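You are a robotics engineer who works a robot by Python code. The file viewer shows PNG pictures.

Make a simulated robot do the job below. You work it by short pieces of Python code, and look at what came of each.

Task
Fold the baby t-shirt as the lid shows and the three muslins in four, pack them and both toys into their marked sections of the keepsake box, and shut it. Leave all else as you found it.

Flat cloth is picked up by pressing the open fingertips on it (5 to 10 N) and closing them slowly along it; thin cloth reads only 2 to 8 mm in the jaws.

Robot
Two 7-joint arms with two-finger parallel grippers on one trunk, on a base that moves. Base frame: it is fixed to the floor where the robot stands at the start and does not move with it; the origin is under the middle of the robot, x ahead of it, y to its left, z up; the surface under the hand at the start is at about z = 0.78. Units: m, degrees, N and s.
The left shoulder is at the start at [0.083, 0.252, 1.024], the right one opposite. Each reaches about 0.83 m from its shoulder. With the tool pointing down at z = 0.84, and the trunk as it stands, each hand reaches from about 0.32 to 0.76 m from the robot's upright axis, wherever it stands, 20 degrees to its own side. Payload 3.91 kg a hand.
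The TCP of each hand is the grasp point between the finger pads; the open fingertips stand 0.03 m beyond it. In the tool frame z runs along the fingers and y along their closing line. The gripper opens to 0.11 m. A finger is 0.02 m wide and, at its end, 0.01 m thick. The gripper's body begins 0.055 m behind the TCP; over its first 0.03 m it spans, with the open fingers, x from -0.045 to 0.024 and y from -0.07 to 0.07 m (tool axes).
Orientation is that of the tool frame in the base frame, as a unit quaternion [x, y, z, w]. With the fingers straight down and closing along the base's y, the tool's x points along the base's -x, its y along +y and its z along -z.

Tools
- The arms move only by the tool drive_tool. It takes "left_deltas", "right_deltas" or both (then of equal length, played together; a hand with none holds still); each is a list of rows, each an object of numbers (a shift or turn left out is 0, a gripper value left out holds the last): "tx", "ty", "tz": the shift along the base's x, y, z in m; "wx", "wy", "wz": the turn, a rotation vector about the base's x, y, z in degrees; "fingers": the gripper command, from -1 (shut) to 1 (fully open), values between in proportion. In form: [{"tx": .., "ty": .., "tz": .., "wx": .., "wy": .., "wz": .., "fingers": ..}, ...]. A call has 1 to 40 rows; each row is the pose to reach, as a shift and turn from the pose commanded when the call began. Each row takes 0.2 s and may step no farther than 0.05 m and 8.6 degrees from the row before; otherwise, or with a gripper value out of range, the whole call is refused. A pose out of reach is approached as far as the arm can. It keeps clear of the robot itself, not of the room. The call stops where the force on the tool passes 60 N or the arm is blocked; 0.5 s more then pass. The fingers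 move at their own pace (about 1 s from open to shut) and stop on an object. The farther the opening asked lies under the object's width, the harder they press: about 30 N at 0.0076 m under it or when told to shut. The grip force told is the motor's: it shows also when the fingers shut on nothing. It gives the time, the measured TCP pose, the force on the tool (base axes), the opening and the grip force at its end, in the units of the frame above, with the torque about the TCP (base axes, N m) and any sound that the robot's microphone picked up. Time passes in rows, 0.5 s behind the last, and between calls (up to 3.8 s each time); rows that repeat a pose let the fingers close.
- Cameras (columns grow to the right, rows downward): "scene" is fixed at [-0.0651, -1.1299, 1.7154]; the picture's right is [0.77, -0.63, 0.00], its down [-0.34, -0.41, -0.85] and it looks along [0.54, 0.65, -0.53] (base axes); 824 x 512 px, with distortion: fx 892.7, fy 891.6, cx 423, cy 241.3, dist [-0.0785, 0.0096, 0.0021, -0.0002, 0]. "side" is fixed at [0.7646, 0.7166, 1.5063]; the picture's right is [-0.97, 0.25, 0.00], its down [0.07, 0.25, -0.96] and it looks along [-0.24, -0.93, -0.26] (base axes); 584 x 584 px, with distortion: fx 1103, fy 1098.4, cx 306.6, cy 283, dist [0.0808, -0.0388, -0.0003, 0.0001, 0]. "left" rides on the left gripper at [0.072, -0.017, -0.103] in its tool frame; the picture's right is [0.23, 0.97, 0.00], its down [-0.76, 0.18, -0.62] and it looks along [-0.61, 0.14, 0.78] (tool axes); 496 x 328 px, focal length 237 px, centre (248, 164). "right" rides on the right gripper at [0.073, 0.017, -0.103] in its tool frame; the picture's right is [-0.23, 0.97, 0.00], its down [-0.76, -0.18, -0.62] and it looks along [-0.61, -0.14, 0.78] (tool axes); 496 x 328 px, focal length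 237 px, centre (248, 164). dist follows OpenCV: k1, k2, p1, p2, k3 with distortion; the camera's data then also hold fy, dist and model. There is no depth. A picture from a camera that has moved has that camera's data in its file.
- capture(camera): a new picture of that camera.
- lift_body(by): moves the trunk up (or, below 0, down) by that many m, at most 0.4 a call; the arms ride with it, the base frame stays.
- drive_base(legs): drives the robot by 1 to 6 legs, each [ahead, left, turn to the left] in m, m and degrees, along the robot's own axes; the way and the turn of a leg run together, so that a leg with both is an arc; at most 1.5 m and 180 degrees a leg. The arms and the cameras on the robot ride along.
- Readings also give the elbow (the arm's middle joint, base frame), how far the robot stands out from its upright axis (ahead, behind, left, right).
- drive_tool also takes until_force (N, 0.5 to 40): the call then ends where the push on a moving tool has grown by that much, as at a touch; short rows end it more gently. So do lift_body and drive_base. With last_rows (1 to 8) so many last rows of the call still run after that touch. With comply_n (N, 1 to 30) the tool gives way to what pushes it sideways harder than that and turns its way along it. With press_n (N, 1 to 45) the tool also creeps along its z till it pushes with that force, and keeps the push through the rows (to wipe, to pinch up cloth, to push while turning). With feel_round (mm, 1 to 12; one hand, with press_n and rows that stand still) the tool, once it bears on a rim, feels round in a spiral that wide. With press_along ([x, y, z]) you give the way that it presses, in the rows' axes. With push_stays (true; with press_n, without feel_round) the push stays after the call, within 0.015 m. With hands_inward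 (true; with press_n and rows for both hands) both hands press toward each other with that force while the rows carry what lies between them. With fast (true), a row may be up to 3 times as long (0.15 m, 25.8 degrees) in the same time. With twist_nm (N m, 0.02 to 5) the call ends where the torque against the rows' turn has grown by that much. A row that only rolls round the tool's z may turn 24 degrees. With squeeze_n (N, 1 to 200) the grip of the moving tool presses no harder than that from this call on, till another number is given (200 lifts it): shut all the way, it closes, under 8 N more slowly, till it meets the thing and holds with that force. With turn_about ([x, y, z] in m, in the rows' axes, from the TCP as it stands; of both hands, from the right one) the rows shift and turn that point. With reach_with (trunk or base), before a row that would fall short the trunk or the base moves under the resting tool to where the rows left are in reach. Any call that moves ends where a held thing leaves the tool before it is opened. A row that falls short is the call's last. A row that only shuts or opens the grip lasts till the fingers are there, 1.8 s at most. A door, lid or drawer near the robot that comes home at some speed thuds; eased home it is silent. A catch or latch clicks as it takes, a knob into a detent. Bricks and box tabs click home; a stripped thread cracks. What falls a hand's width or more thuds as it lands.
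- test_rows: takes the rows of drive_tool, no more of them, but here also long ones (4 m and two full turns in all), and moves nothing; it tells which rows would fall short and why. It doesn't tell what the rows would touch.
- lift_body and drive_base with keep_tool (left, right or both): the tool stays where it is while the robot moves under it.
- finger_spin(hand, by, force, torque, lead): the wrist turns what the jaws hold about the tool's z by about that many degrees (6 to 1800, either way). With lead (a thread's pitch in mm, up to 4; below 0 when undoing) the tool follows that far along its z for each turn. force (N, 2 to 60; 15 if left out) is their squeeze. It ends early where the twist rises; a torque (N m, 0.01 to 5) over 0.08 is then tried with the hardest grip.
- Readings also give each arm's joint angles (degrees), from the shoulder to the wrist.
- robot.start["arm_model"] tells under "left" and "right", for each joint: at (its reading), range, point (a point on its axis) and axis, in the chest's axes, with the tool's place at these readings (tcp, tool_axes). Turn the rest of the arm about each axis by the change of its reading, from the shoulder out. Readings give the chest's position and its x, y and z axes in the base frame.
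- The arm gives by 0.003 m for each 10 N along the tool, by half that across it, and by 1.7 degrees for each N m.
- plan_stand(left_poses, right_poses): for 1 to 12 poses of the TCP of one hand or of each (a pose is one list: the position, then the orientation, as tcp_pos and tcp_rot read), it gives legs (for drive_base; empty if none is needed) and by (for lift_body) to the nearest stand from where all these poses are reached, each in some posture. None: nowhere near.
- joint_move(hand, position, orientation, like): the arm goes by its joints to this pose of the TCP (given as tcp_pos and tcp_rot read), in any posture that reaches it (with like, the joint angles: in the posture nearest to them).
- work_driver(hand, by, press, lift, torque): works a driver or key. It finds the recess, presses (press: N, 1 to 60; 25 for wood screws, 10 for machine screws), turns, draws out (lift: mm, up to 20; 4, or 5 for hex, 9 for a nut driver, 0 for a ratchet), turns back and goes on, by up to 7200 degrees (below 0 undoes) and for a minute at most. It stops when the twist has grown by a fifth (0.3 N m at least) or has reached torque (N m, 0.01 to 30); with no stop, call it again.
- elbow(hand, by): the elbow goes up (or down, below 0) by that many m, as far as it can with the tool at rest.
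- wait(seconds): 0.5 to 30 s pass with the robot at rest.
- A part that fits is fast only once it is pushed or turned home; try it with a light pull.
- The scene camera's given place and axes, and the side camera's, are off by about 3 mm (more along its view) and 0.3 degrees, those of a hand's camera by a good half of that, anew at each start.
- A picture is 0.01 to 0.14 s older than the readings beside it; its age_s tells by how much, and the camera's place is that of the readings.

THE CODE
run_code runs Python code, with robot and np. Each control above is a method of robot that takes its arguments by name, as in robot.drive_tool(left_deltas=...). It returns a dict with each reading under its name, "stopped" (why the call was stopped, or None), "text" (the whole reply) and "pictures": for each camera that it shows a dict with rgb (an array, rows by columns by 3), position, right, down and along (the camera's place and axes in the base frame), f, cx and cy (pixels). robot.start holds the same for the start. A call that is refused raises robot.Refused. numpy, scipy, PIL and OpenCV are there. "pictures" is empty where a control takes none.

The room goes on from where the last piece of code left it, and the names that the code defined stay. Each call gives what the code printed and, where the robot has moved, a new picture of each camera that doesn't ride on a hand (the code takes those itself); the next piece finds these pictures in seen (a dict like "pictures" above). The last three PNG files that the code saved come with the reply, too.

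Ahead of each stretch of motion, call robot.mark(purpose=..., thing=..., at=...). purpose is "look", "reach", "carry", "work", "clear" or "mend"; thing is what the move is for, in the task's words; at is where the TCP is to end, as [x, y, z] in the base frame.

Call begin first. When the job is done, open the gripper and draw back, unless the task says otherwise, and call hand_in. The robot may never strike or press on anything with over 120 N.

Request:
begin()

```text
The code runs in /workdir/runs/start0.
time: 0.0
left_tcp_pos: [0.429, -0.0344, 1.2082]
left_tcp_rot: [0.004, 1.0, 0.003, 0.0]
left_ft_force: [0.0, 0.0, 0.0]
left_wrist_torque: [0.0, 0.0, 0.0]
left_width: 0.11
left_finger_force: 0.0
left_joint angles: [167.2, -1.1, -81.8, 59.7, 126.5, -115.2, 72.0]
left_elbow: [0.3239, 0.2159, 1.2522]
right_tcp_pos: [0.3393, -0.3665, 1.1219]
right_tcp_rot: [0.0, 1.0, 0.001, 0.003]
right_ft_force: [0.0, 0.0, 0.0]
right_wrist_torque: [0.0, 0.0, 0.0]
right_width: 0.11
right_finger_force: 0.0
right_joint angles: [44.8, 128.5, 20.7, 113.6, -41.8, 98.9, -148.6]
right_elbow: [0.0721, -0.506, 1.241]
trunk travel left (down, up): [-0.284, 0.23]
robot x, y, heading: [0.0016, -0.0008, -0.1]
stands out: [0.48, 0.32, 0.31, 0.59]
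chest position: [0.0667, -0.0, 1.035]
chest axes: [[0.8247, 0.0, -0.5656], [0.0, 1.0, 0.0], [0.5656, 0.0, 0.8247]]
at 0 s; pictures: scene, side
```

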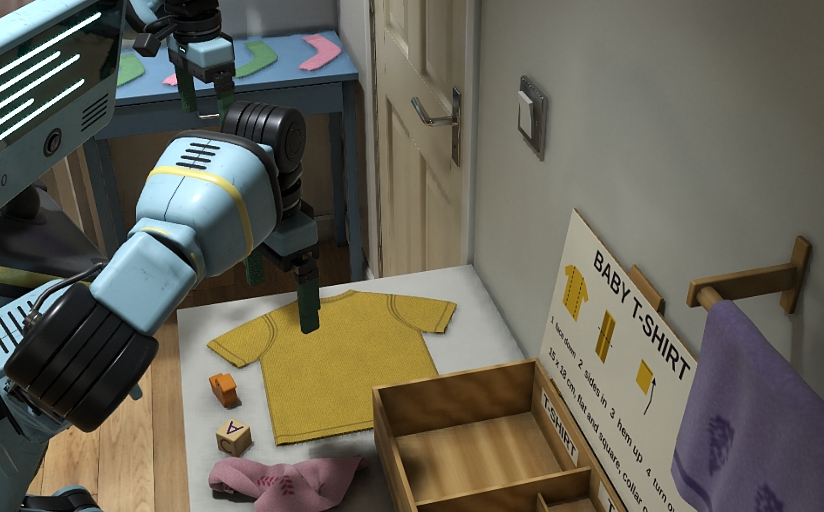

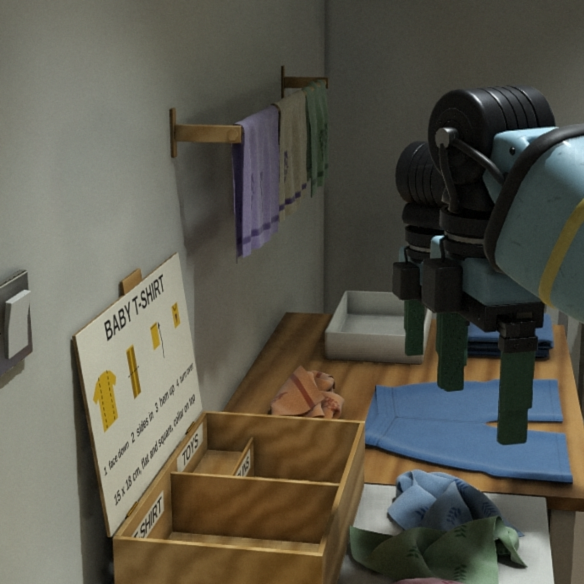

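```python
from PIL import Image
import cv2, json
print(robot.start.keys())
def save(p,name,scale=2,crop=None):
    im=Image.fromarray(p['rgb'])
    if crop: im=im.crop(crop)
    im=im.resize((int(im.width*scale),int(im.height*scale)),Image.LANCZOS); im.save(name)
P={}
for c in ['left','right','scene','side']:
    r=robot.capture(camera=c)
    P[c]=r['pictures'][c]
    print(c,{k:v for k,v in P[c].items() if k!='rgb'})
P0=dict(P)
save(P['left'],'l.png',2.5);save(P['right'],'r.png',2.5);save(P['scene'],'s.png',2)
print(robot.start['arm_model'])
print([m for m in dir(robot) if not m.startswith('_')])
```

```text
dict_keys(['stopped', 'text', 'time', 'left_tcp_pos', 'left_tcp_rot', 'left_ft_force', 'left_wrist_torque', 'left_width', 'left_finger_force', 'left_joint angles', 'left_elbow', 'right_tcp_pos', 'right_tcp_rot', 'right_ft_force', 'right_wrist_torque', 'right_width', 'right_finger_force', 'right_joint angles', 'right_elbow', 'trunk travel left (down, up)', 'robot x, y, heading', 'stands out', 'chest position', 'chest axes', 'pictures', 'arm_model'])
left {'position': array([ 0.3559, -0.0513,  1.3113]), 'right': array([-0.2208,  0.9752,  0.0053]), 'down': array([0.7633, 0.1695, 0.6234]), 'along': array([ 0.6071,  0.1417, -0.7819]), 'f': 236.7, 'cx': 248.0, 'cy': 164.0, 'age_s': 0.019}
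right {'position': array([ 0.2658, -0.3498,  1.2236]), 'right': array([0.2265, 0.974 , 0.0023]), 'down': array([ 0.7588, -0.178 ,  0.6265]), 'along': array([ 0.6107, -0.1401, -0.7794]), 'f': 236.7, 'cx': 248.0, 'cy': 164.0, 'age_s': 0.015}
scene {'position': array([-0.0651, -1.1299,  1.7154]), 'right': array([ 0.7741, -0.633 ,  0.    ]), 'down': array([-0.3384, -0.4138, -0.8452]), 'along': array([ 0.535 ,  0.6543, -0.5345]), 'f': 892.7, 'cx': 423.0, 'cy': 241.3, 'fy': 891.6, 'dist': array([-0.0785,  0.0096,  0.0021, -0.0002,  0.    ]), 'model': 'radial', 'age_s': 0.041}
side {'position': array([0.7646, 0.7166, 1.5063]), 'right': array([-0.9673,  0.2536,  0.    ]), 'down': array([ 0.0667,  0.2544, -0.9648]), 'along': array([-0.2446, -0.9333, -0.263 ]), 'f': 1103.0, 'cx': 306.6, 'cy': 283.0, 'fy': 1098.4, 'dist': array([ 0.0808, -0.0388, -0.0003,  0.0001,  0.    ]), 'model': 'radial', 'age_s': 0.018}
{'left': {'at': [167.22, -1.12, -81.79, 59.75, 126.48, -115.21, 72.02], 'range': [[-66.0, 170.0], [-23.0, 147.0], [-147.0, 147.0], [2.0, 144.0], [-164.0, 164.0], [-115.0, 115.0], [-172.0, 172.0]], 'point': [[0.02, 0.182, 0.0], [0.02, 0.252, 0.0], [0.0421, 0.25, 0.0973], [0.0893, 0.2158, 0.3249], [0.096, 0.1452, 0.3993], [0.0934, -0.0354, 0.5042], [0.1245, -0.0351, 0.4588]], 'axis': [[0.0, -1.0, 0.0], [-0.9752, 0.0, 0.2213], [-0.2212, 0.0196, -0.975], [0.9646, -0.1428, -0.2218], [0.0126, 0.8647, -0.5022], [-0.7853, -0.3023, -0.5402], [-0.5653, -0.0054, 0.8248]], 'slides': [False, False, False, False, False, False, False], 'tcp': [0.2008, -0.0344, 0.3475], 'tool_axes': [[-0.8248, 0.0068, -0.5653], [0.0025, 1.0, 0.0083], [0.5653, 0.0054, -0.8248]]}, 'right': {'at': [44.85, 128.47, 20.7, 113.58, -41.76, 98.86, -148.61], 'range': [[-66.0, 170.0], [-23.0, 147.0], [-147.0, 147.0], [2.0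, 144.0], [-164.0, 164.0], [-115.0, 115.0], [-172.0, 172.0]], 'point': [[0.02, -0.182, 0.0], [0.02, -0.252, 0.0], [-0.0238, -0.3302, 0.044], [-0.112, -0.506, 0.1725], [-0.059, -0.4743, 0.2546], [0.0673, -0.3667, 0.3816], [0.0986, -0.3666, 0.3364]], 'axis': [[0.0, -1.0, 0.0], [-0.709, 0.0, -0.7052], [-0.4387, -0.7829, 0.441], [-0.7671, 0.582, 0.27], [0.6045, 0.5147, 0.608], [-0.4291, 0.8534, -0.2959], [0.57, 0.0018, -0.8216]], 'slides': [False, False, False, False, False, False, False], 'tcp': [0.1756, -0.3664, 0.2255], 'tool_axes': [[-0.8216, -0.0004, -0.57], [-0.0013, 1.0, 0.0012], [0.57, 0.0018, -0.8216]]}}
['Refused', 'start']
at 0 s; pictures: l.png, r.png, s.png
```

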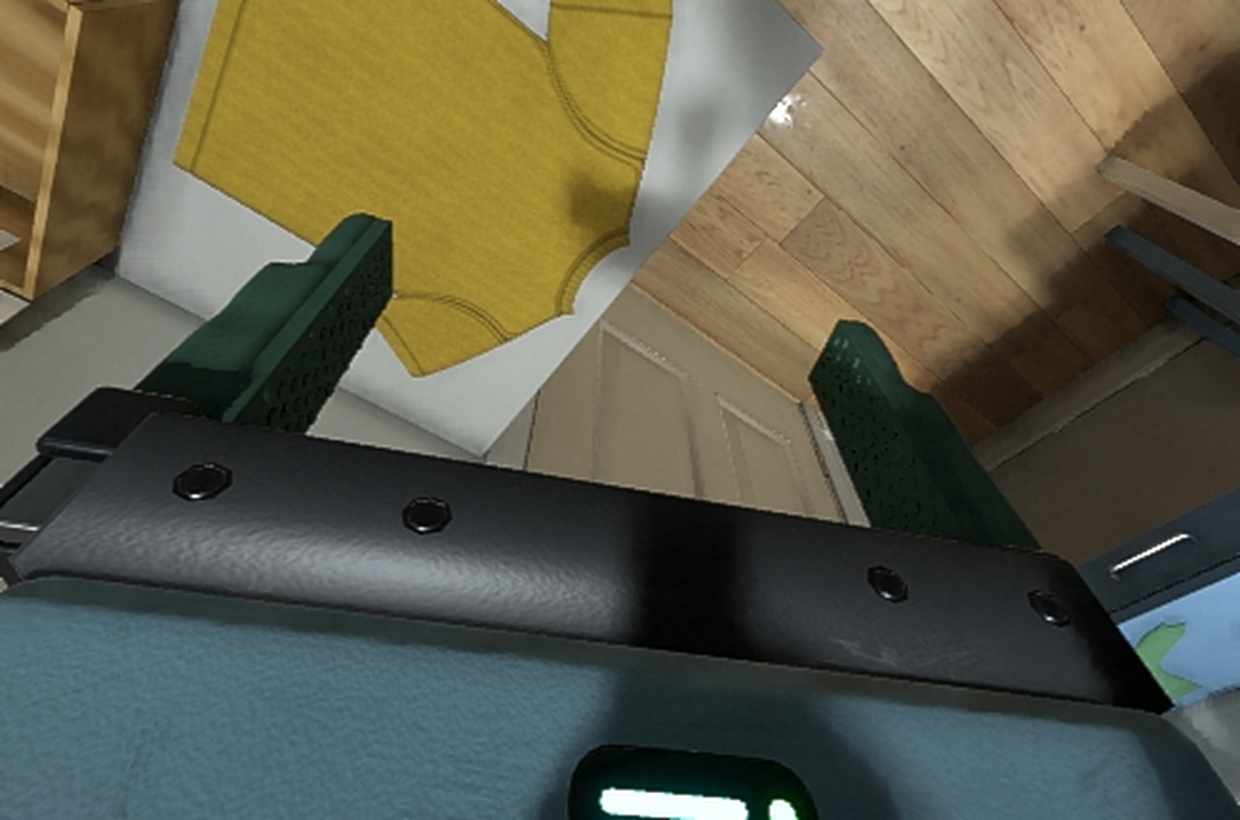

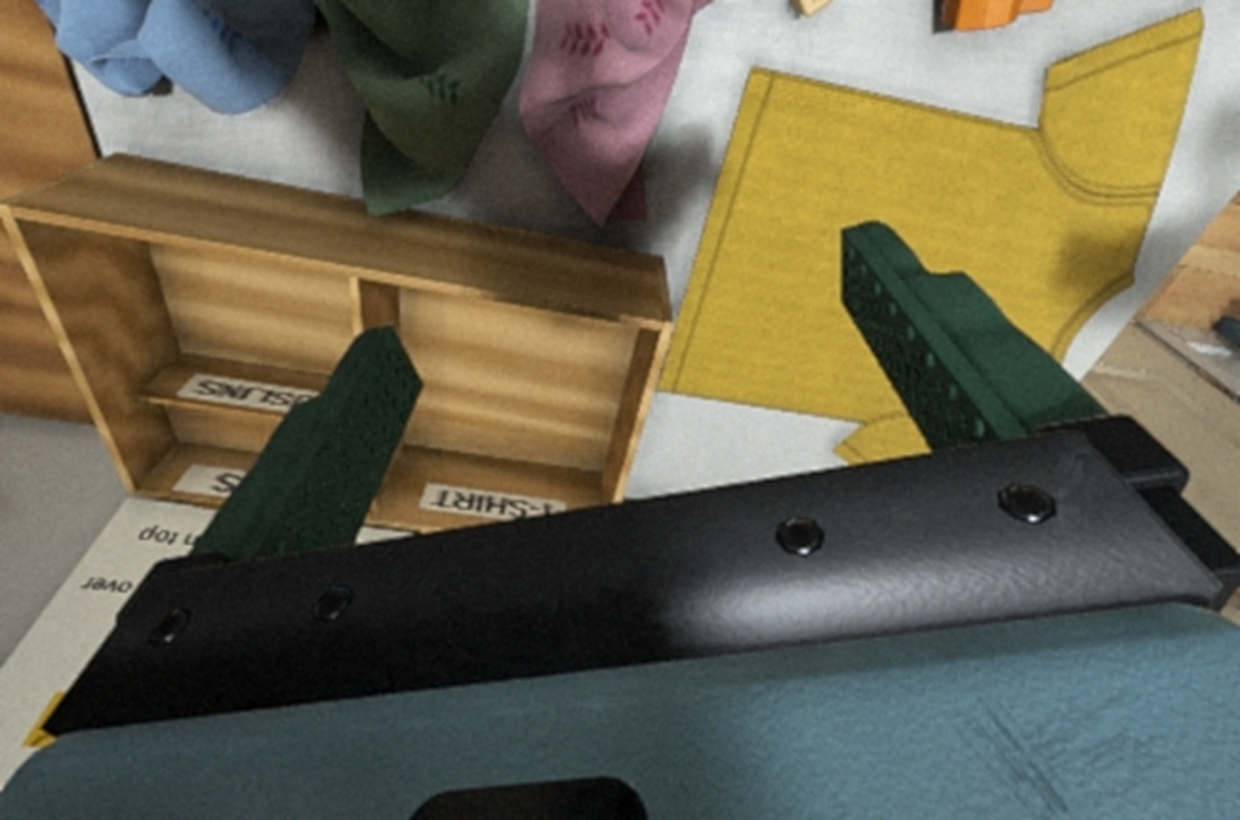

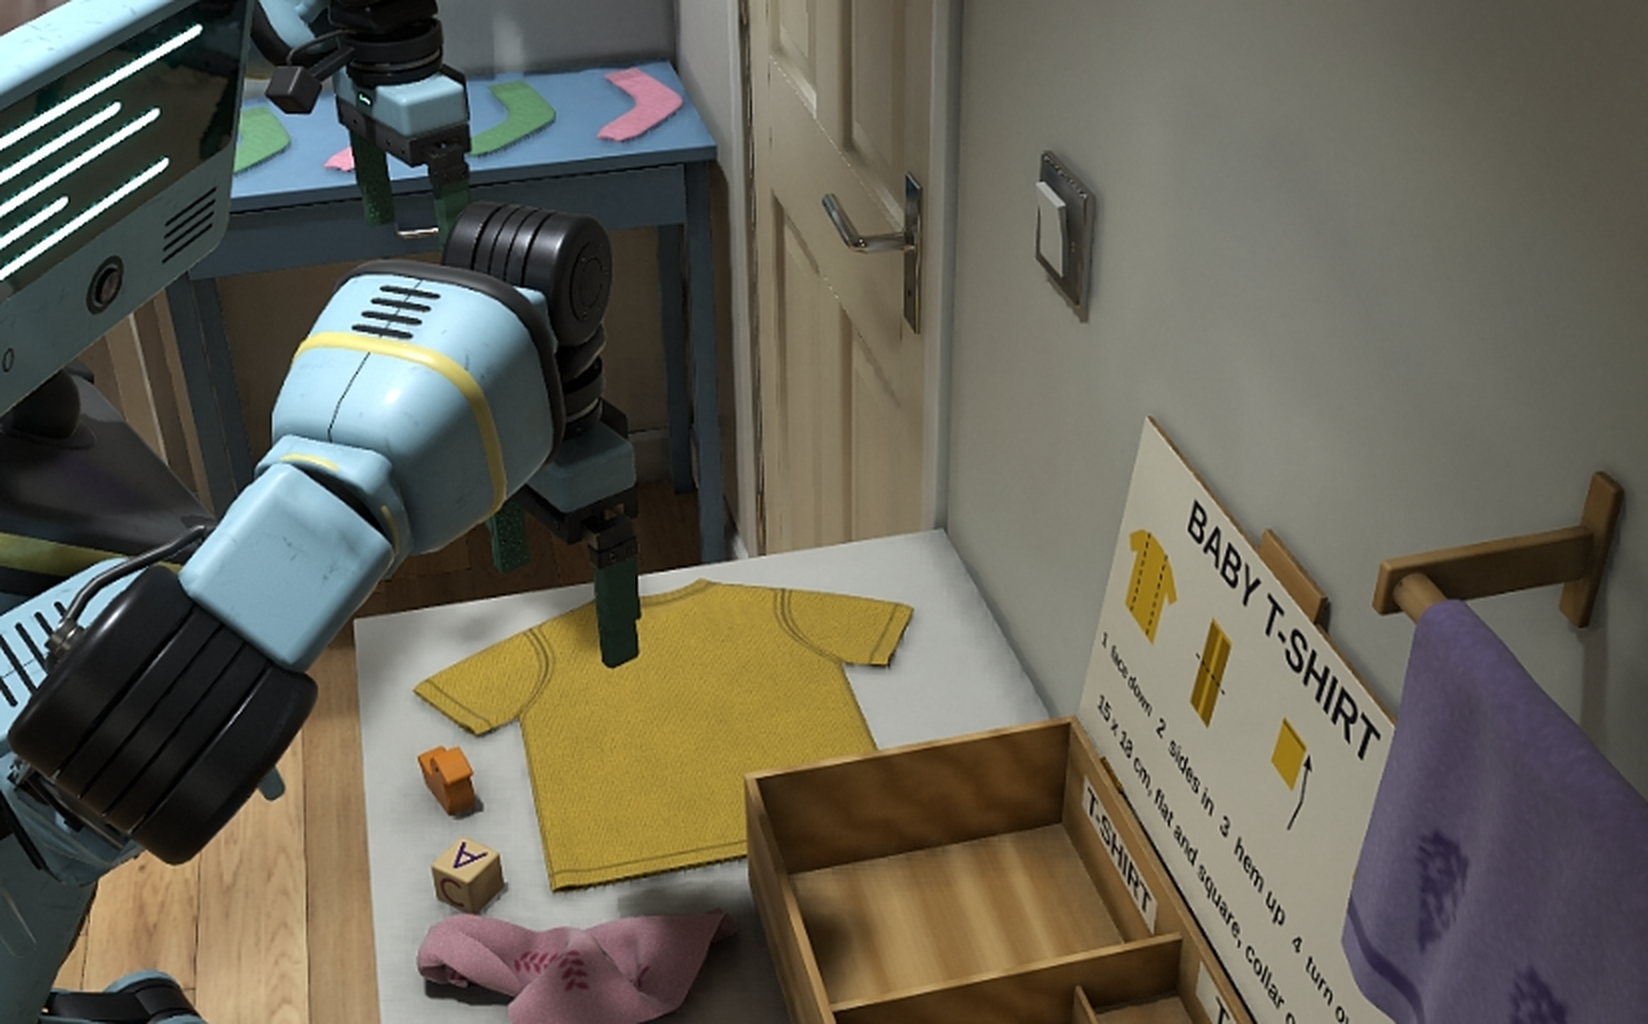

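```python
from scipy.spatial.transform import Rotation as Rot
def proj(p,X):
    X=np.asarray(X,float); d=X-p['position']
    x=d@p['right'];y=d@p['down'];z=d@p['along']
    z=np.where(z>1e-4,z,np.nan)
    a=x/z;b=y/z
    if 'dist' in p:
        k1,k2,p1,p2,k3=p['dist'];r2=a*a+b*b
        s=1+k1*r2+k2*r2**2+k3*r2**3
        a,b=a*s+2*p1*a*b+p2*(r2+2*a*a), b*s+p1*(r2+2*b*b)+2*p2*a*b
        a=np.where(r2<1.5,a,np.nan)
    return np.stack([p['cx']+p['f']*a,p['cy']+p.get('fy',p['f'])*b],-1)
def ray(p,u,v):
    if 'dist' in p:
        K=np.array([[p['f'],0,p['cx']],[0,p['fy'],p['cy']],[0,0,1]])
        a,b=cv2.undistortPoints(np.array([[[u,v]]],float),K,np.array(p['dist']))[0,0]
    else: a,b=(u-p['cx'])/p['f'],(v-p['cy'])/p['f']
    d=a*p['right']+b*p['down']+p['along'];return d/np.linalg.norm(d)
def onz(p,u,v,z=0.78):
    d=ray(p,u,v);return p['position']+d*(z-p['position'][2])/d[2]
def tri(*obs):
    A=np.zeros((3,3));b=np.zeros(3);L=[]
    for p,u,v in obs:
        d=ray(p,u,v);M=np.eye(3)-np.outer(d,d);A+=M;b+=M@p['position'];L.append((M,p['position']))
    X=np.linalg.solve(A,b);return X.round(4),[round(float(np.linalg.norm(M@(X-o))),4) for M,o in L]
def ortho(p,name=None,z=0.78,xr=(0.25,0.95),yr=(-0.85,0.1),res=1200,grid=0.05):
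    # picture up = +x, picture right = -y
    H=int((xr[1]-xr[0])*res);W=int((yr[1]-yr[0])*res)
    xs=xr[1]-(np.arange(H)+.5)/res; ys=yr[1]-(np.arange(W)+.5)/res
    Y,X=np.meshgrid(ys,xs);uv=proj(p,np.stack([X,Y,np.full_like(X,z)],-1))
    uv=np.nan_to_num(uv,nan=-1000).astype(np.float32)
    im=cv2.remap(p['rgb'],uv[...,0]-.5,uv[...,1]-.5,cv2.INTER_CUBIC)
    if grid:
        o=im.copy()
        for x in np.arange(np.ceil(xr[0]/grid)*grid,xr[1],grid):
            r=int((xr[1]-x)*res);cv2.line(o,(0,r),(W,r),(0,255,255),1);cv2.putText(im,'%.2f'%x,(0,r-2),0,.45,(255,60,60),1);cv2.putText(o,'%.2f'%x,(0,r-2),0,.45,(255,60,60),1)
        for y in np.arange(np.ceil(yr[0]/grid)*grid,yr[1],grid):
            c=int((yr[1]-y)*res);cv2.line(o,(c,0),(c,H),(0,255,255),1);cv2.putText(im,'%.2f'%y,(c+1,12),0,.45,(255,60,60),1);cv2.putText(o,'%.2f'%y,(c+1,12),0,.45,(255,60,60),1)
        im=cv2.addWeighted(im,.7,o,.3,0)
    if name: Image.fromarray(im).save(name)
    return im
ortho(P['scene'],'o1.png',xr=(0.2,1.0),yr=(-0.95,0.15));ortho(P['right'],'o2.png',xr=(0.2,1.0),yr=(-0.95,0.15))
save(P['side'],'sd.png',3.5,crop=(50,230,584,584))
```

```text
at 0 s; pictures: o1.png, o2.png, sd.png
```

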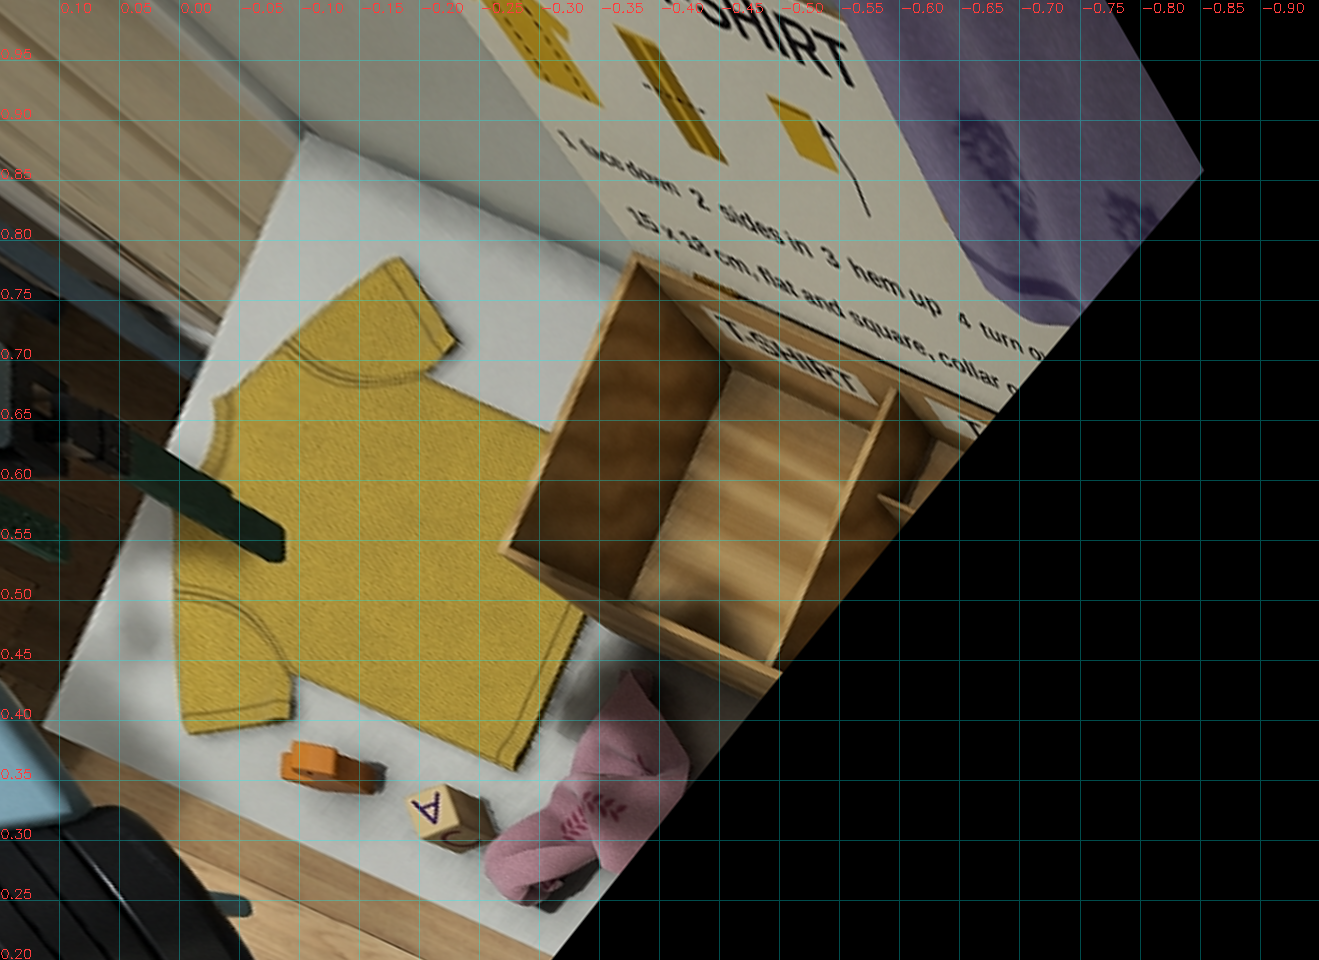

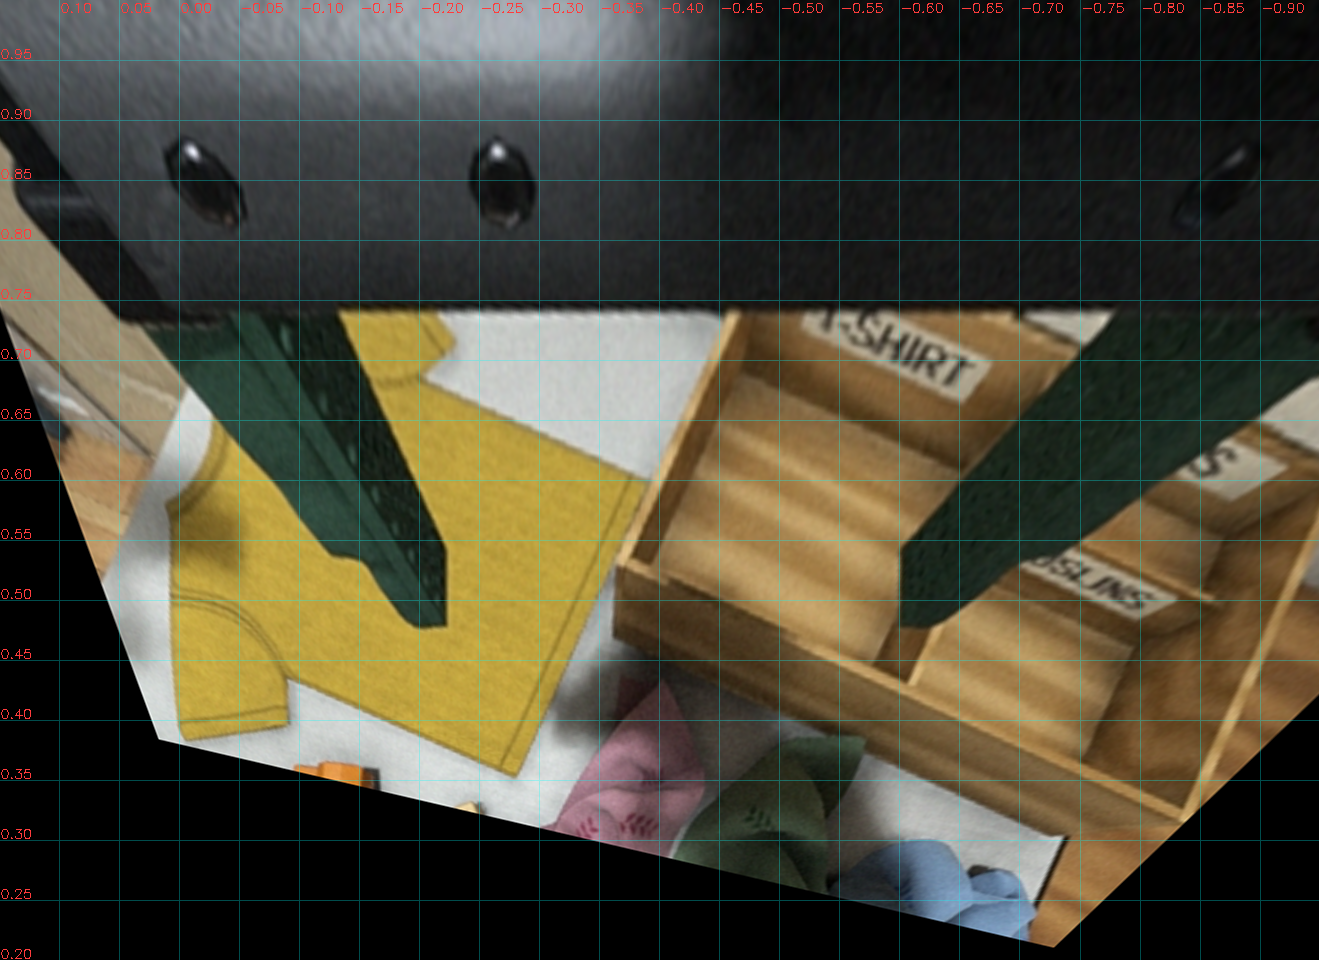

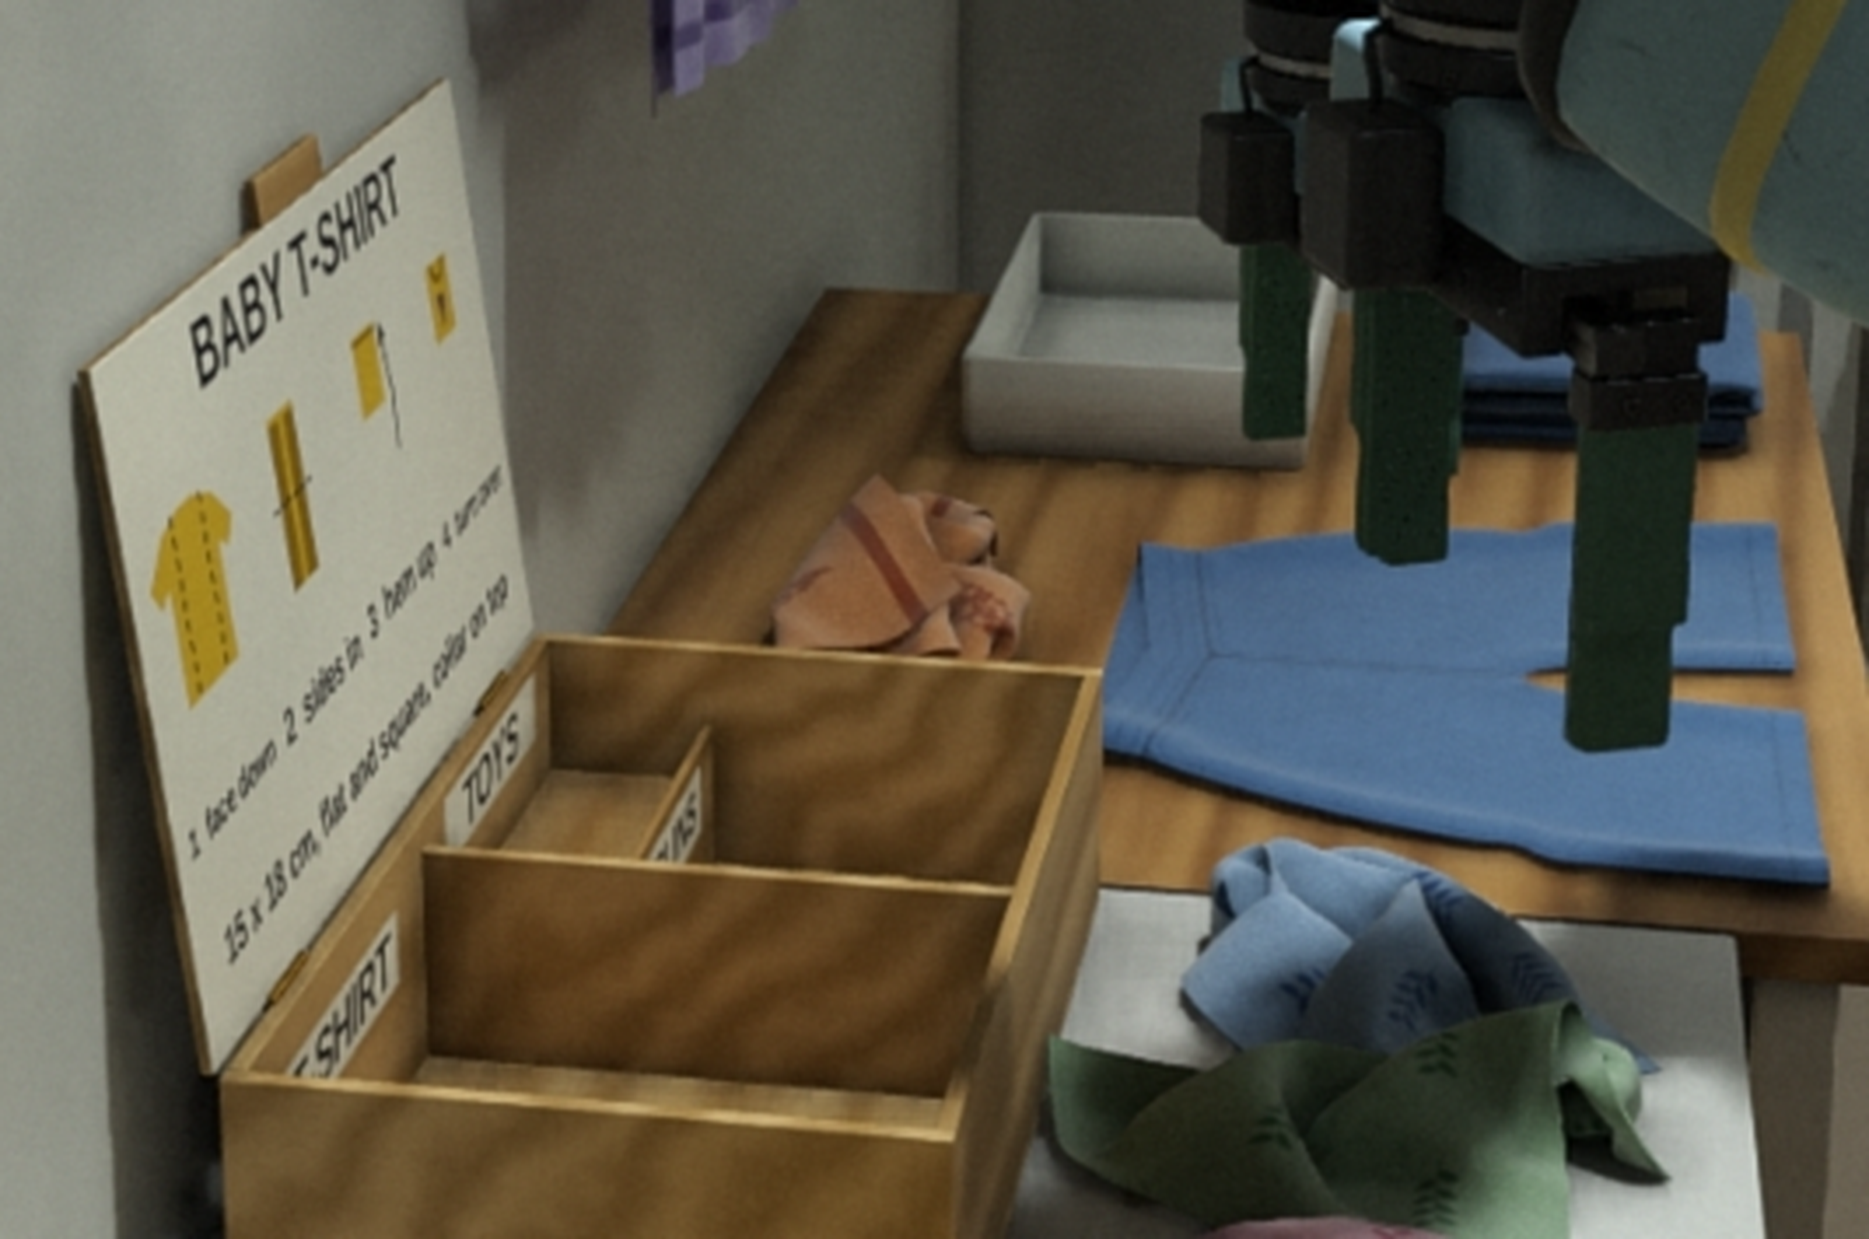

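```python
S=P['scene'];D=P['side'];L=P['left'];Rr=P['right']
def sd(u,v): return (D,50+u/3.5,230+v/3.5)
def sc(u,v): return (S,u/2,v/2)
def rr(u,v): return (Rr,u/2.5,v/2.5)
def ll(u,v): return (L,u/2.5,v/2.5)
print('box front-left top',tri(sc(746,775),sd(955,1140),rr(671,322)))
print('box back-left top',tri(sc(1075,716),sd(222,1075),ll(30,298)))
print('box front-right top',tri(sd(1102,670),rr(0,203)))
print('box back-right top',tri(sd(540,636),rr(133,495)))
print('lid top-left',tri(sc(1148,417),sd(88,372)))
print('tab left top',tri(sc(1265,530),sd(252,180)))
print('table corners FL',tri(sc(354,620),ll(823,48)),'BL',tri(sc(944,529),ll(484,456)))
print('hem near',tri(sc(553,890),rr(753,68)))
print('near sleeve', tri(sc(414,690),rr(1201,8)),tri(sc(476,735),rr(1046,68)))
print('near armpit',tri(sc(521,718),rr(1038,128),ll(549,42)))
print('far sleeve',tri(sc(913,606),ll(417,377)))
print('hem far',onz(*ll(173,162)),onz(*rr(662,391)))
print('table FR',onz(*sd(1735,935)))
```

```text
box front-left top (array([ 0.4677, -0.3616,  0.8844]), [0.0051, 0.0045, 0.0007])
box back-left top (array([ 0.6867, -0.4639,  0.8834]), [0.0067, 0.0004, 0.0065])
box front-right top (array([ 0.3013, -0.719 ,  0.8858]), [0.0013, 0.0013])
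box back-right top (array([ 0.5224, -0.8158,  0.8876]), [0.0026, 0.0026])
lid top-left (array([ 0.7193, -0.4772,  1.1295]), [0.0037, 0.0037])
tab left top (array([ 0.6521, -0.6276,  1.1481]), [0.0029, 0.0029])
table corners FL (array([0.3898, 0.1173, 0.7794]), [0.0048, 0.0048]) BL (array([ 0.8902, -0.1026,  0.7724]), [0.0059, 0.0059])
hem near (array([ 0.3541, -0.2805,  0.7837]), [0.0024, 0.0024])
near sleeve (array([ 0.3852, -0.0074,  0.7818]), [0.0033, 0.0033]) (array([ 0.3969, -0.0942,  0.7837]), [0.0019, 0.0019])
near armpit (array([ 0.4348, -0.0897,  0.7778]), [0.0068, 0.0017, 0.0065])
far sleeve (array([ 0.7792, -0.184 ,  0.7801]), [0.0062, 0.0062])
hem far [ 0.58624197 -0.3892022   0.78      ] [ 0.60010824 -0.38601276  0.78      ]
table FR [ 0.0542693  -0.62227997  0.78      ]
at 0 s; pictures: none, as the robot has not moved
```

```python
TH=np.radians(-25.0)
U=np.array([np.cos(TH),np.sin(TH),0]);V=np.array([-np.sin(TH),np.cos(TH),0]);Z=np.array([0,0,1.])
def W(u,v,z): return u*U+v*V+z*Z
def T(X): X=np.asarray(X);return np.array([X@U,X@V,X[2]])
def ortho(p,name=None,z=0.78,ur=(0.25,0.9),vr=(-0.6,0.35),res=1500,grid=0.05):
    H=int((ur[1]-ur[0])*res);Wd=int((vr[1]-vr[0])*res)
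    us=ur[1]-(np.arange(H)+.5)/res; vs=vr[1]-(np.arange(Wd)+.5)/res
    Vv,Uu=np.meshgrid(vs,us);uv=proj(p,Uu[...,None]*U+Vv[...,None]*V+z*Z)
    uv=np.nan_to_num(uv,nan=-1000).astype(np.float32)
    im=cv2.remap(p['rgb'],uv[...,0]-.5,uv[...,1]-.5,cv2.INTER_CUBIC)
    if grid:
        o=im.copy()
        for x in np.arange(np.ceil(ur[0]/grid-1e-6)*grid,ur[1],grid):
            r=int(round((ur[1]-x)*res));cv2.line(o,(0,r),(Wd,r),(0,255,255),1)
            for q in (im,o): cv2.putText(q,'%.2f'%x,(0,r-2),0,.5,(255,40,40),1)
        for y in np.arange(np.ceil(vr[0]/grid-1e-6)*grid,vr[1],grid):
            c=int(round((vr[1]-y)*res));cv2.line(o,(c,0),(c,H),(0,255,255),1)
            for q in (im,o): cv2.putText(q,'%.2f'%y,(c+1,14),0,.5,(255,40,40),1)
        im=cv2.addWeighted(im,.7,o,.3,0)
    if name: Image.fromarray(im).save(name)
    return im
ortho(S,'o1.png');ortho(Rr,'o2.png')
o=np.array([0.7193,-0.4772,1.1295]);b=np.array([0.690,-0.465,0.887])
def plane(p,o,ex,ey,w,h,res=2500):
    a,bb=np.meshgrid(np.arange(int(w*res))/res,np.arange(int(h*res))/res)
    uv=np.nan_to_num(proj(p,o+a[...,None]*ex+bb[...,None]*ey),nan=-1000).astype(np.float32)
    return cv2.remap(p['rgb'],uv[...,0]-.5,uv[...,1]-.5,cv2.INTER_CUBIC)
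ey=(b-o)/np.linalg.norm(b-o)
Image.fromarray(np.vstack([plane(p,o+0.02*V-0.03*ey,-V,ey,0.45,0.29) for p in (S,D)])).save('lid.png')
```

```text
at 0 s; pictures: o1.png, o2.png, lid.png
```

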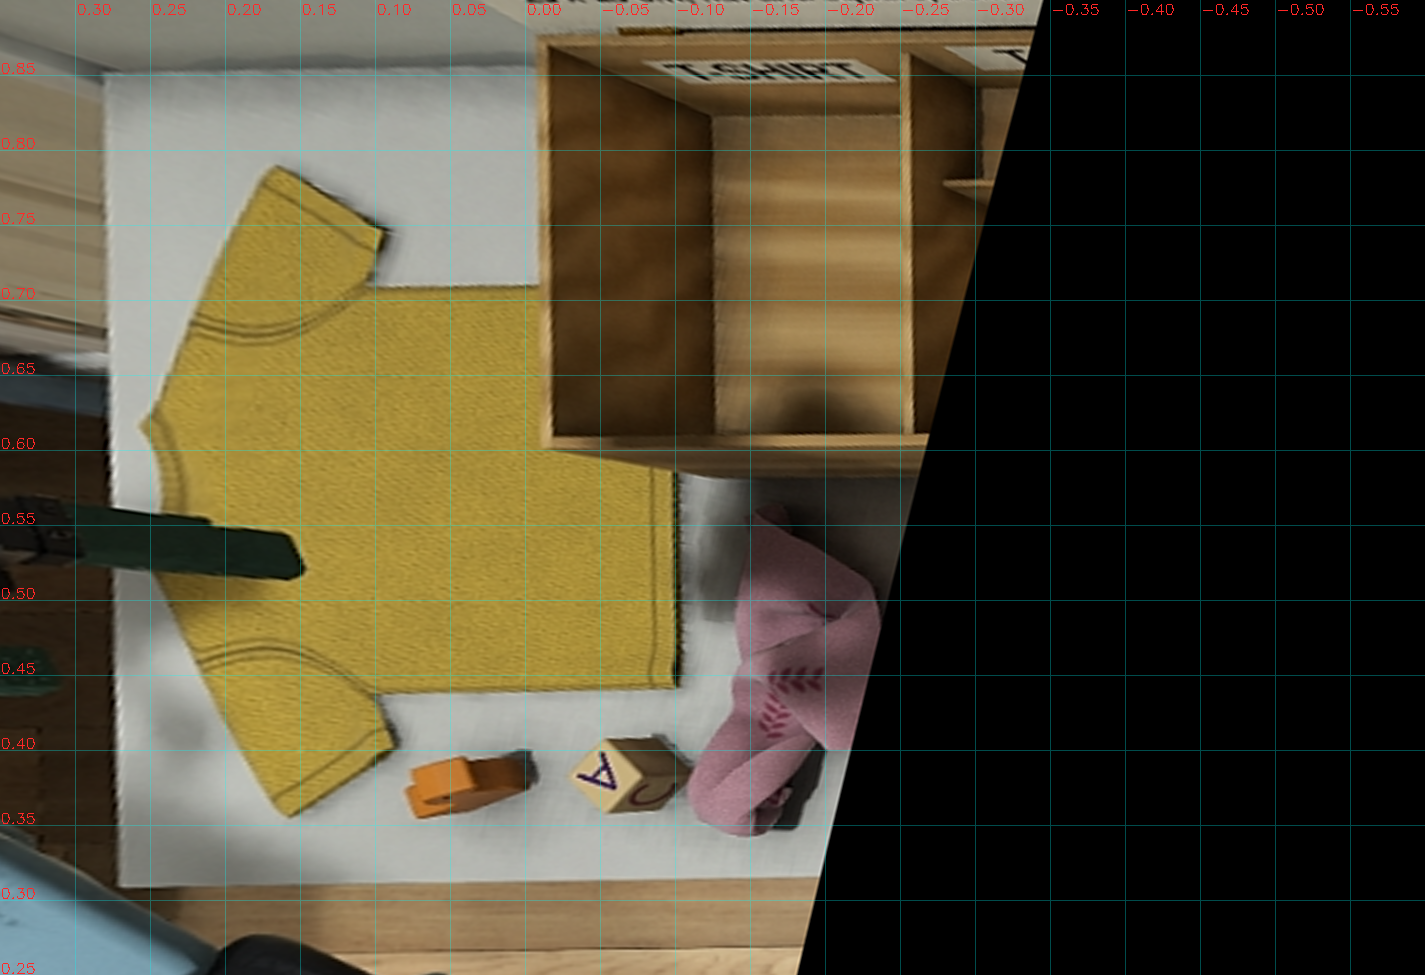

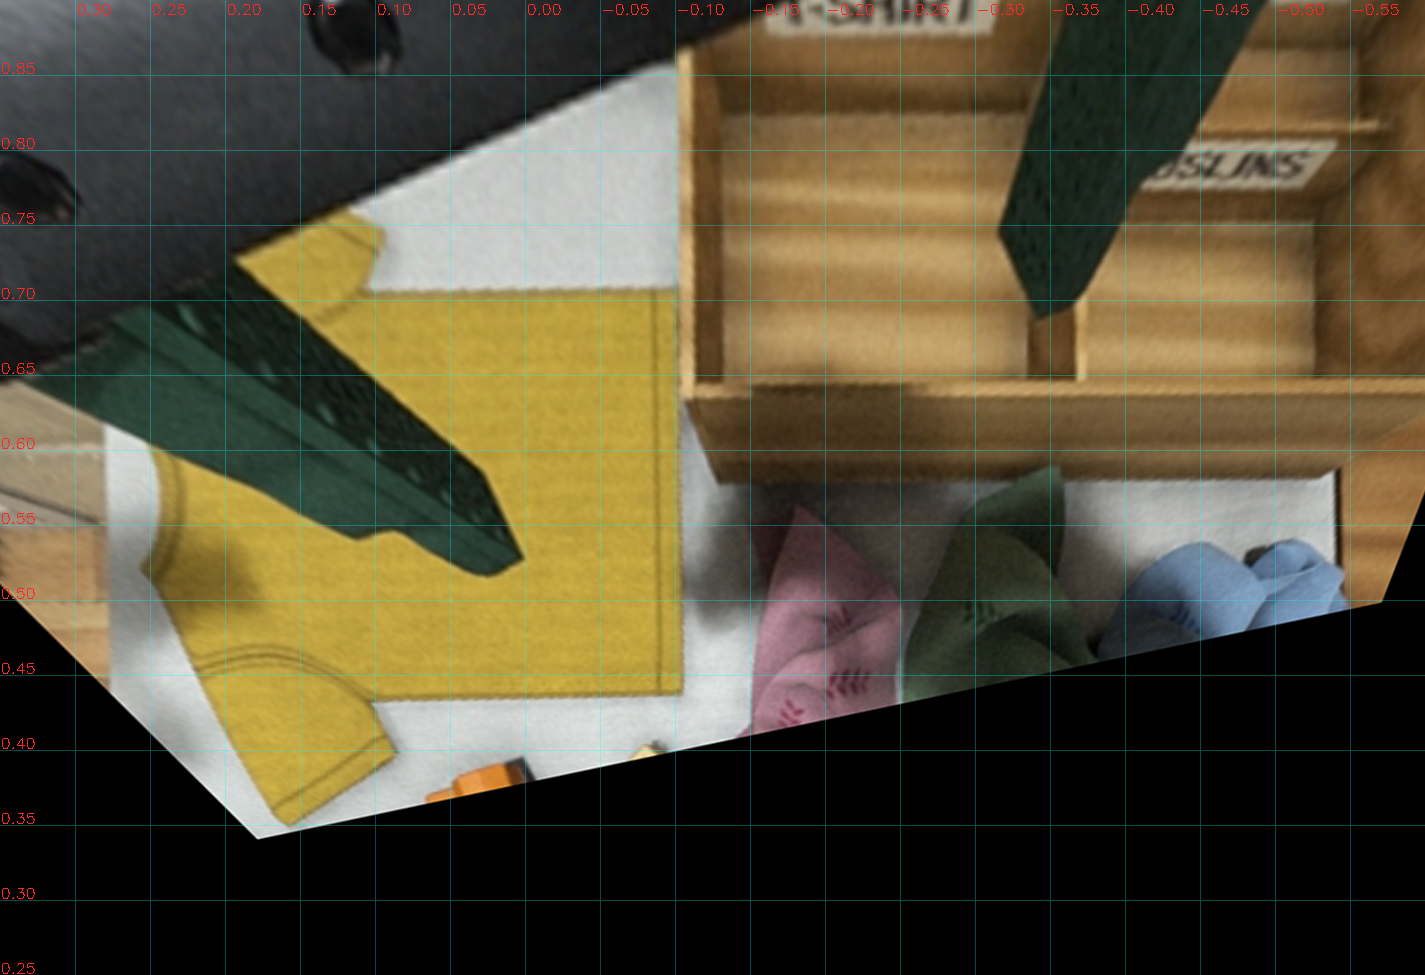

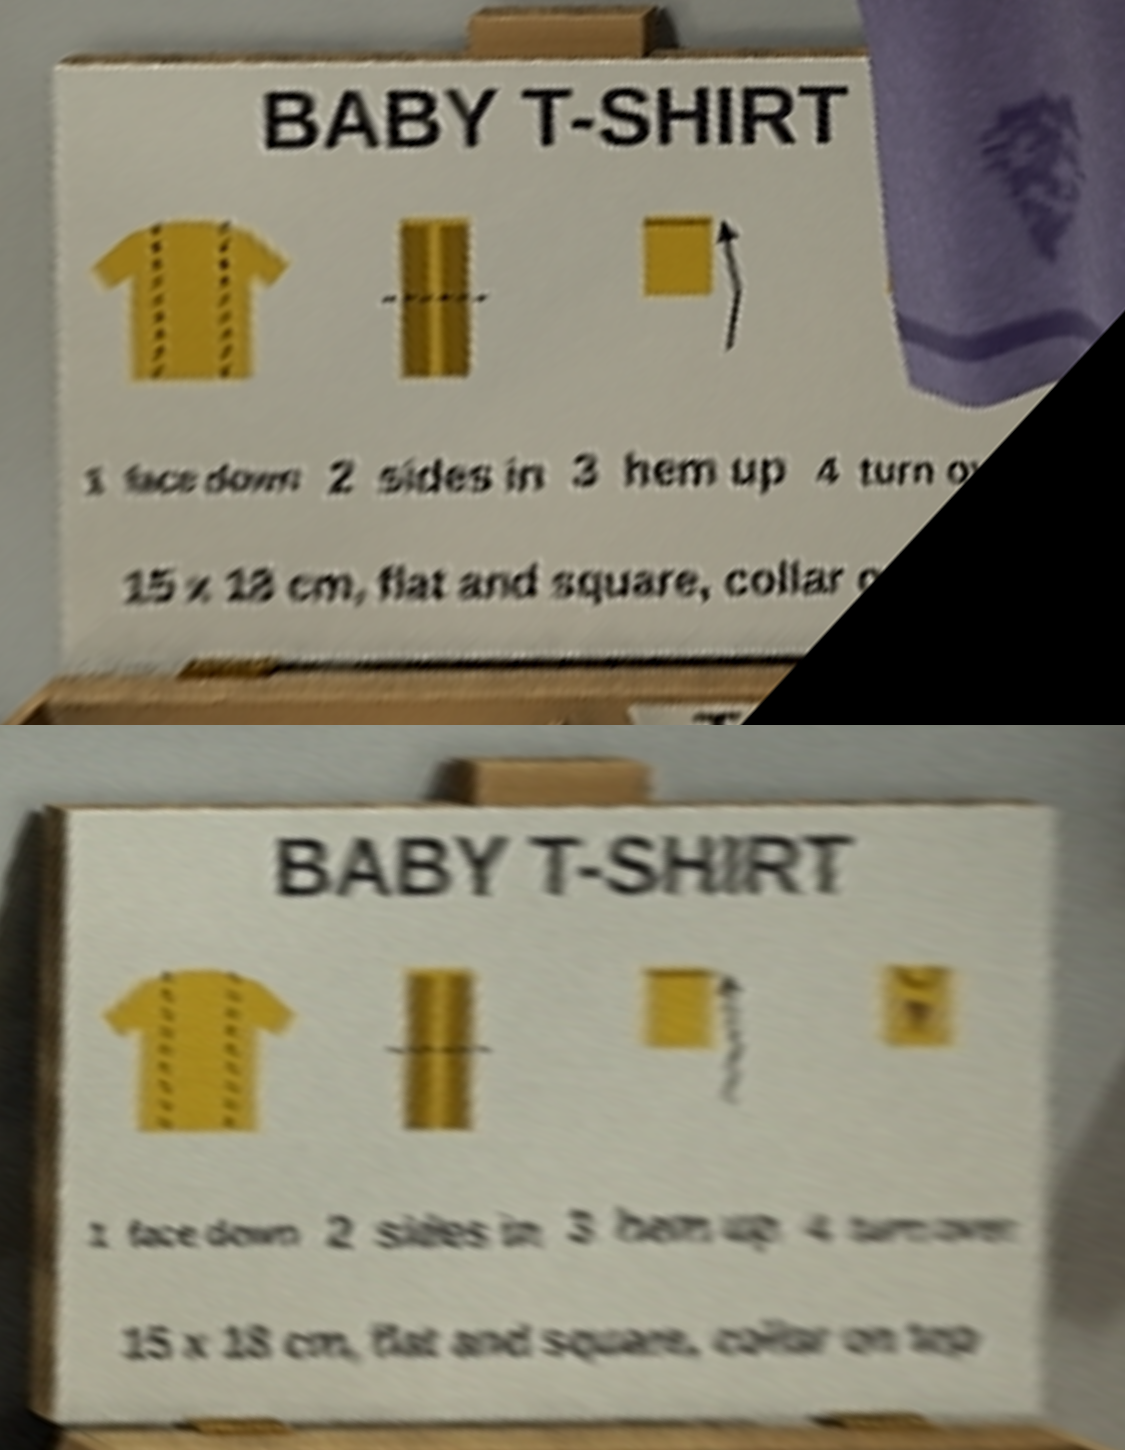

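```python
def Rtool(yaw=0,lean=(0,0)):
    # yaw in table frame (0: camera toward robot, closing along v); lean=(du,dv) deg: body of the hand leans toward that way
    R0=Rot.from_euler('z',np.degrees(TH)+yaw,degrees=True)*Rot.from_quat([0,1,0,0])
    l=lean[0]*U+lean[1]*V
    return Rot.from_rotvec(np.radians(np.cross(Z,l)))*R0
def pose(u,v,z,yaw=0,lean=(0,0)): return list(W(u,v,z))+list(Rtool(yaw,lean).as_quat())
for yl in (90,-90):
  r=robot.plan_stand(left_poses=[pose(0.375,0.15,0.81,yl),pose(0.77,0.15,0.81,yl),pose(0.57,0.15,0.93,yl)],right_poses=[pose(0.455,-0.07,0.81,-90),pose(0.69,-0.07,0.81,-90)])
  print(r['text'])
print(Rtool(-90).as_matrix()[:,0]@V)
for z in (0.1,0.2,0.3,0.4): print(z,T(onz(*sc(195,1015),z)),T(onz(*sc(130,975),z)))
print(robot.start['text'])
```

```text
legs: [[0.15, -0.225, 0.0], [0.0, 0.0, -15.0]]
by: 0.2
legs: [[0.15, -0.225, 0.0], [0.0, 0.0, -15.0]]
by: 0.2
1.0
0.1 [0.02893903 0.48815824 0.1       ] [-0.05058409  0.56979803  0.1       ]
0.2 [0.05305545 0.3928439  0.2       ] [-0.02154485  0.46942984  0.2       ]
0.3 [0.07717188 0.29752956 0.3       ] [0.00749438 0.36906166 0.3       ]
0.4 [0.1012883  0.20221522 0.4       ] [0.03653362 0.26869348 0.4       ]
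time: 0.0
left_tcp_pos: [0.429, -0.0344, 1.2082]
left_tcp_rot: [0.004, 1.0, 0.003, 0.0]
left_ft_force: [0.0, 0.0, 0.0]
left_wrist_torque: [0.0, 0.0, 0.0]
left_width: 0.11
left_finger_force: 0.0
left_joint angles: [167.2, -1.1, -81.8, 59.7, 126.5, -115.2, 72.0]
left_elbow: [0.3239, 0.2159, 1.2522]
right_tcp_pos: [0.3393, -0.3665, 1.1219]
right_tcp_rot: [0.0, 1.0, 0.001, 0.003]
right_ft_force: [0.0, 0.0, 0.0]
right_wrist_torque: [0.0, 0.0, 0.0]
right_width: 0.11
right_finger_force: 0.0
right_joint angles: [44.8, 128.5, 20.7, 113.6, -41.8, 98.9, -148.6]
right_elbow: [0.0721, -0.506, 1.241]
trunk travel left (down, up): [-0.284, 0.23]
robot x, y, heading: [0.0016, -0.0008, -0.1]
stands out: [0.48, 0.32, 0.31, 0.59]
chest position: [0.0667, -0.0, 1.035]
chest axes: [[0.8247, 0.0, -0.5656], [0.0, 1.0, 0.0], [0.5656, 0.0, 0.8247]]
at 0 s; pictures: scene, side
```

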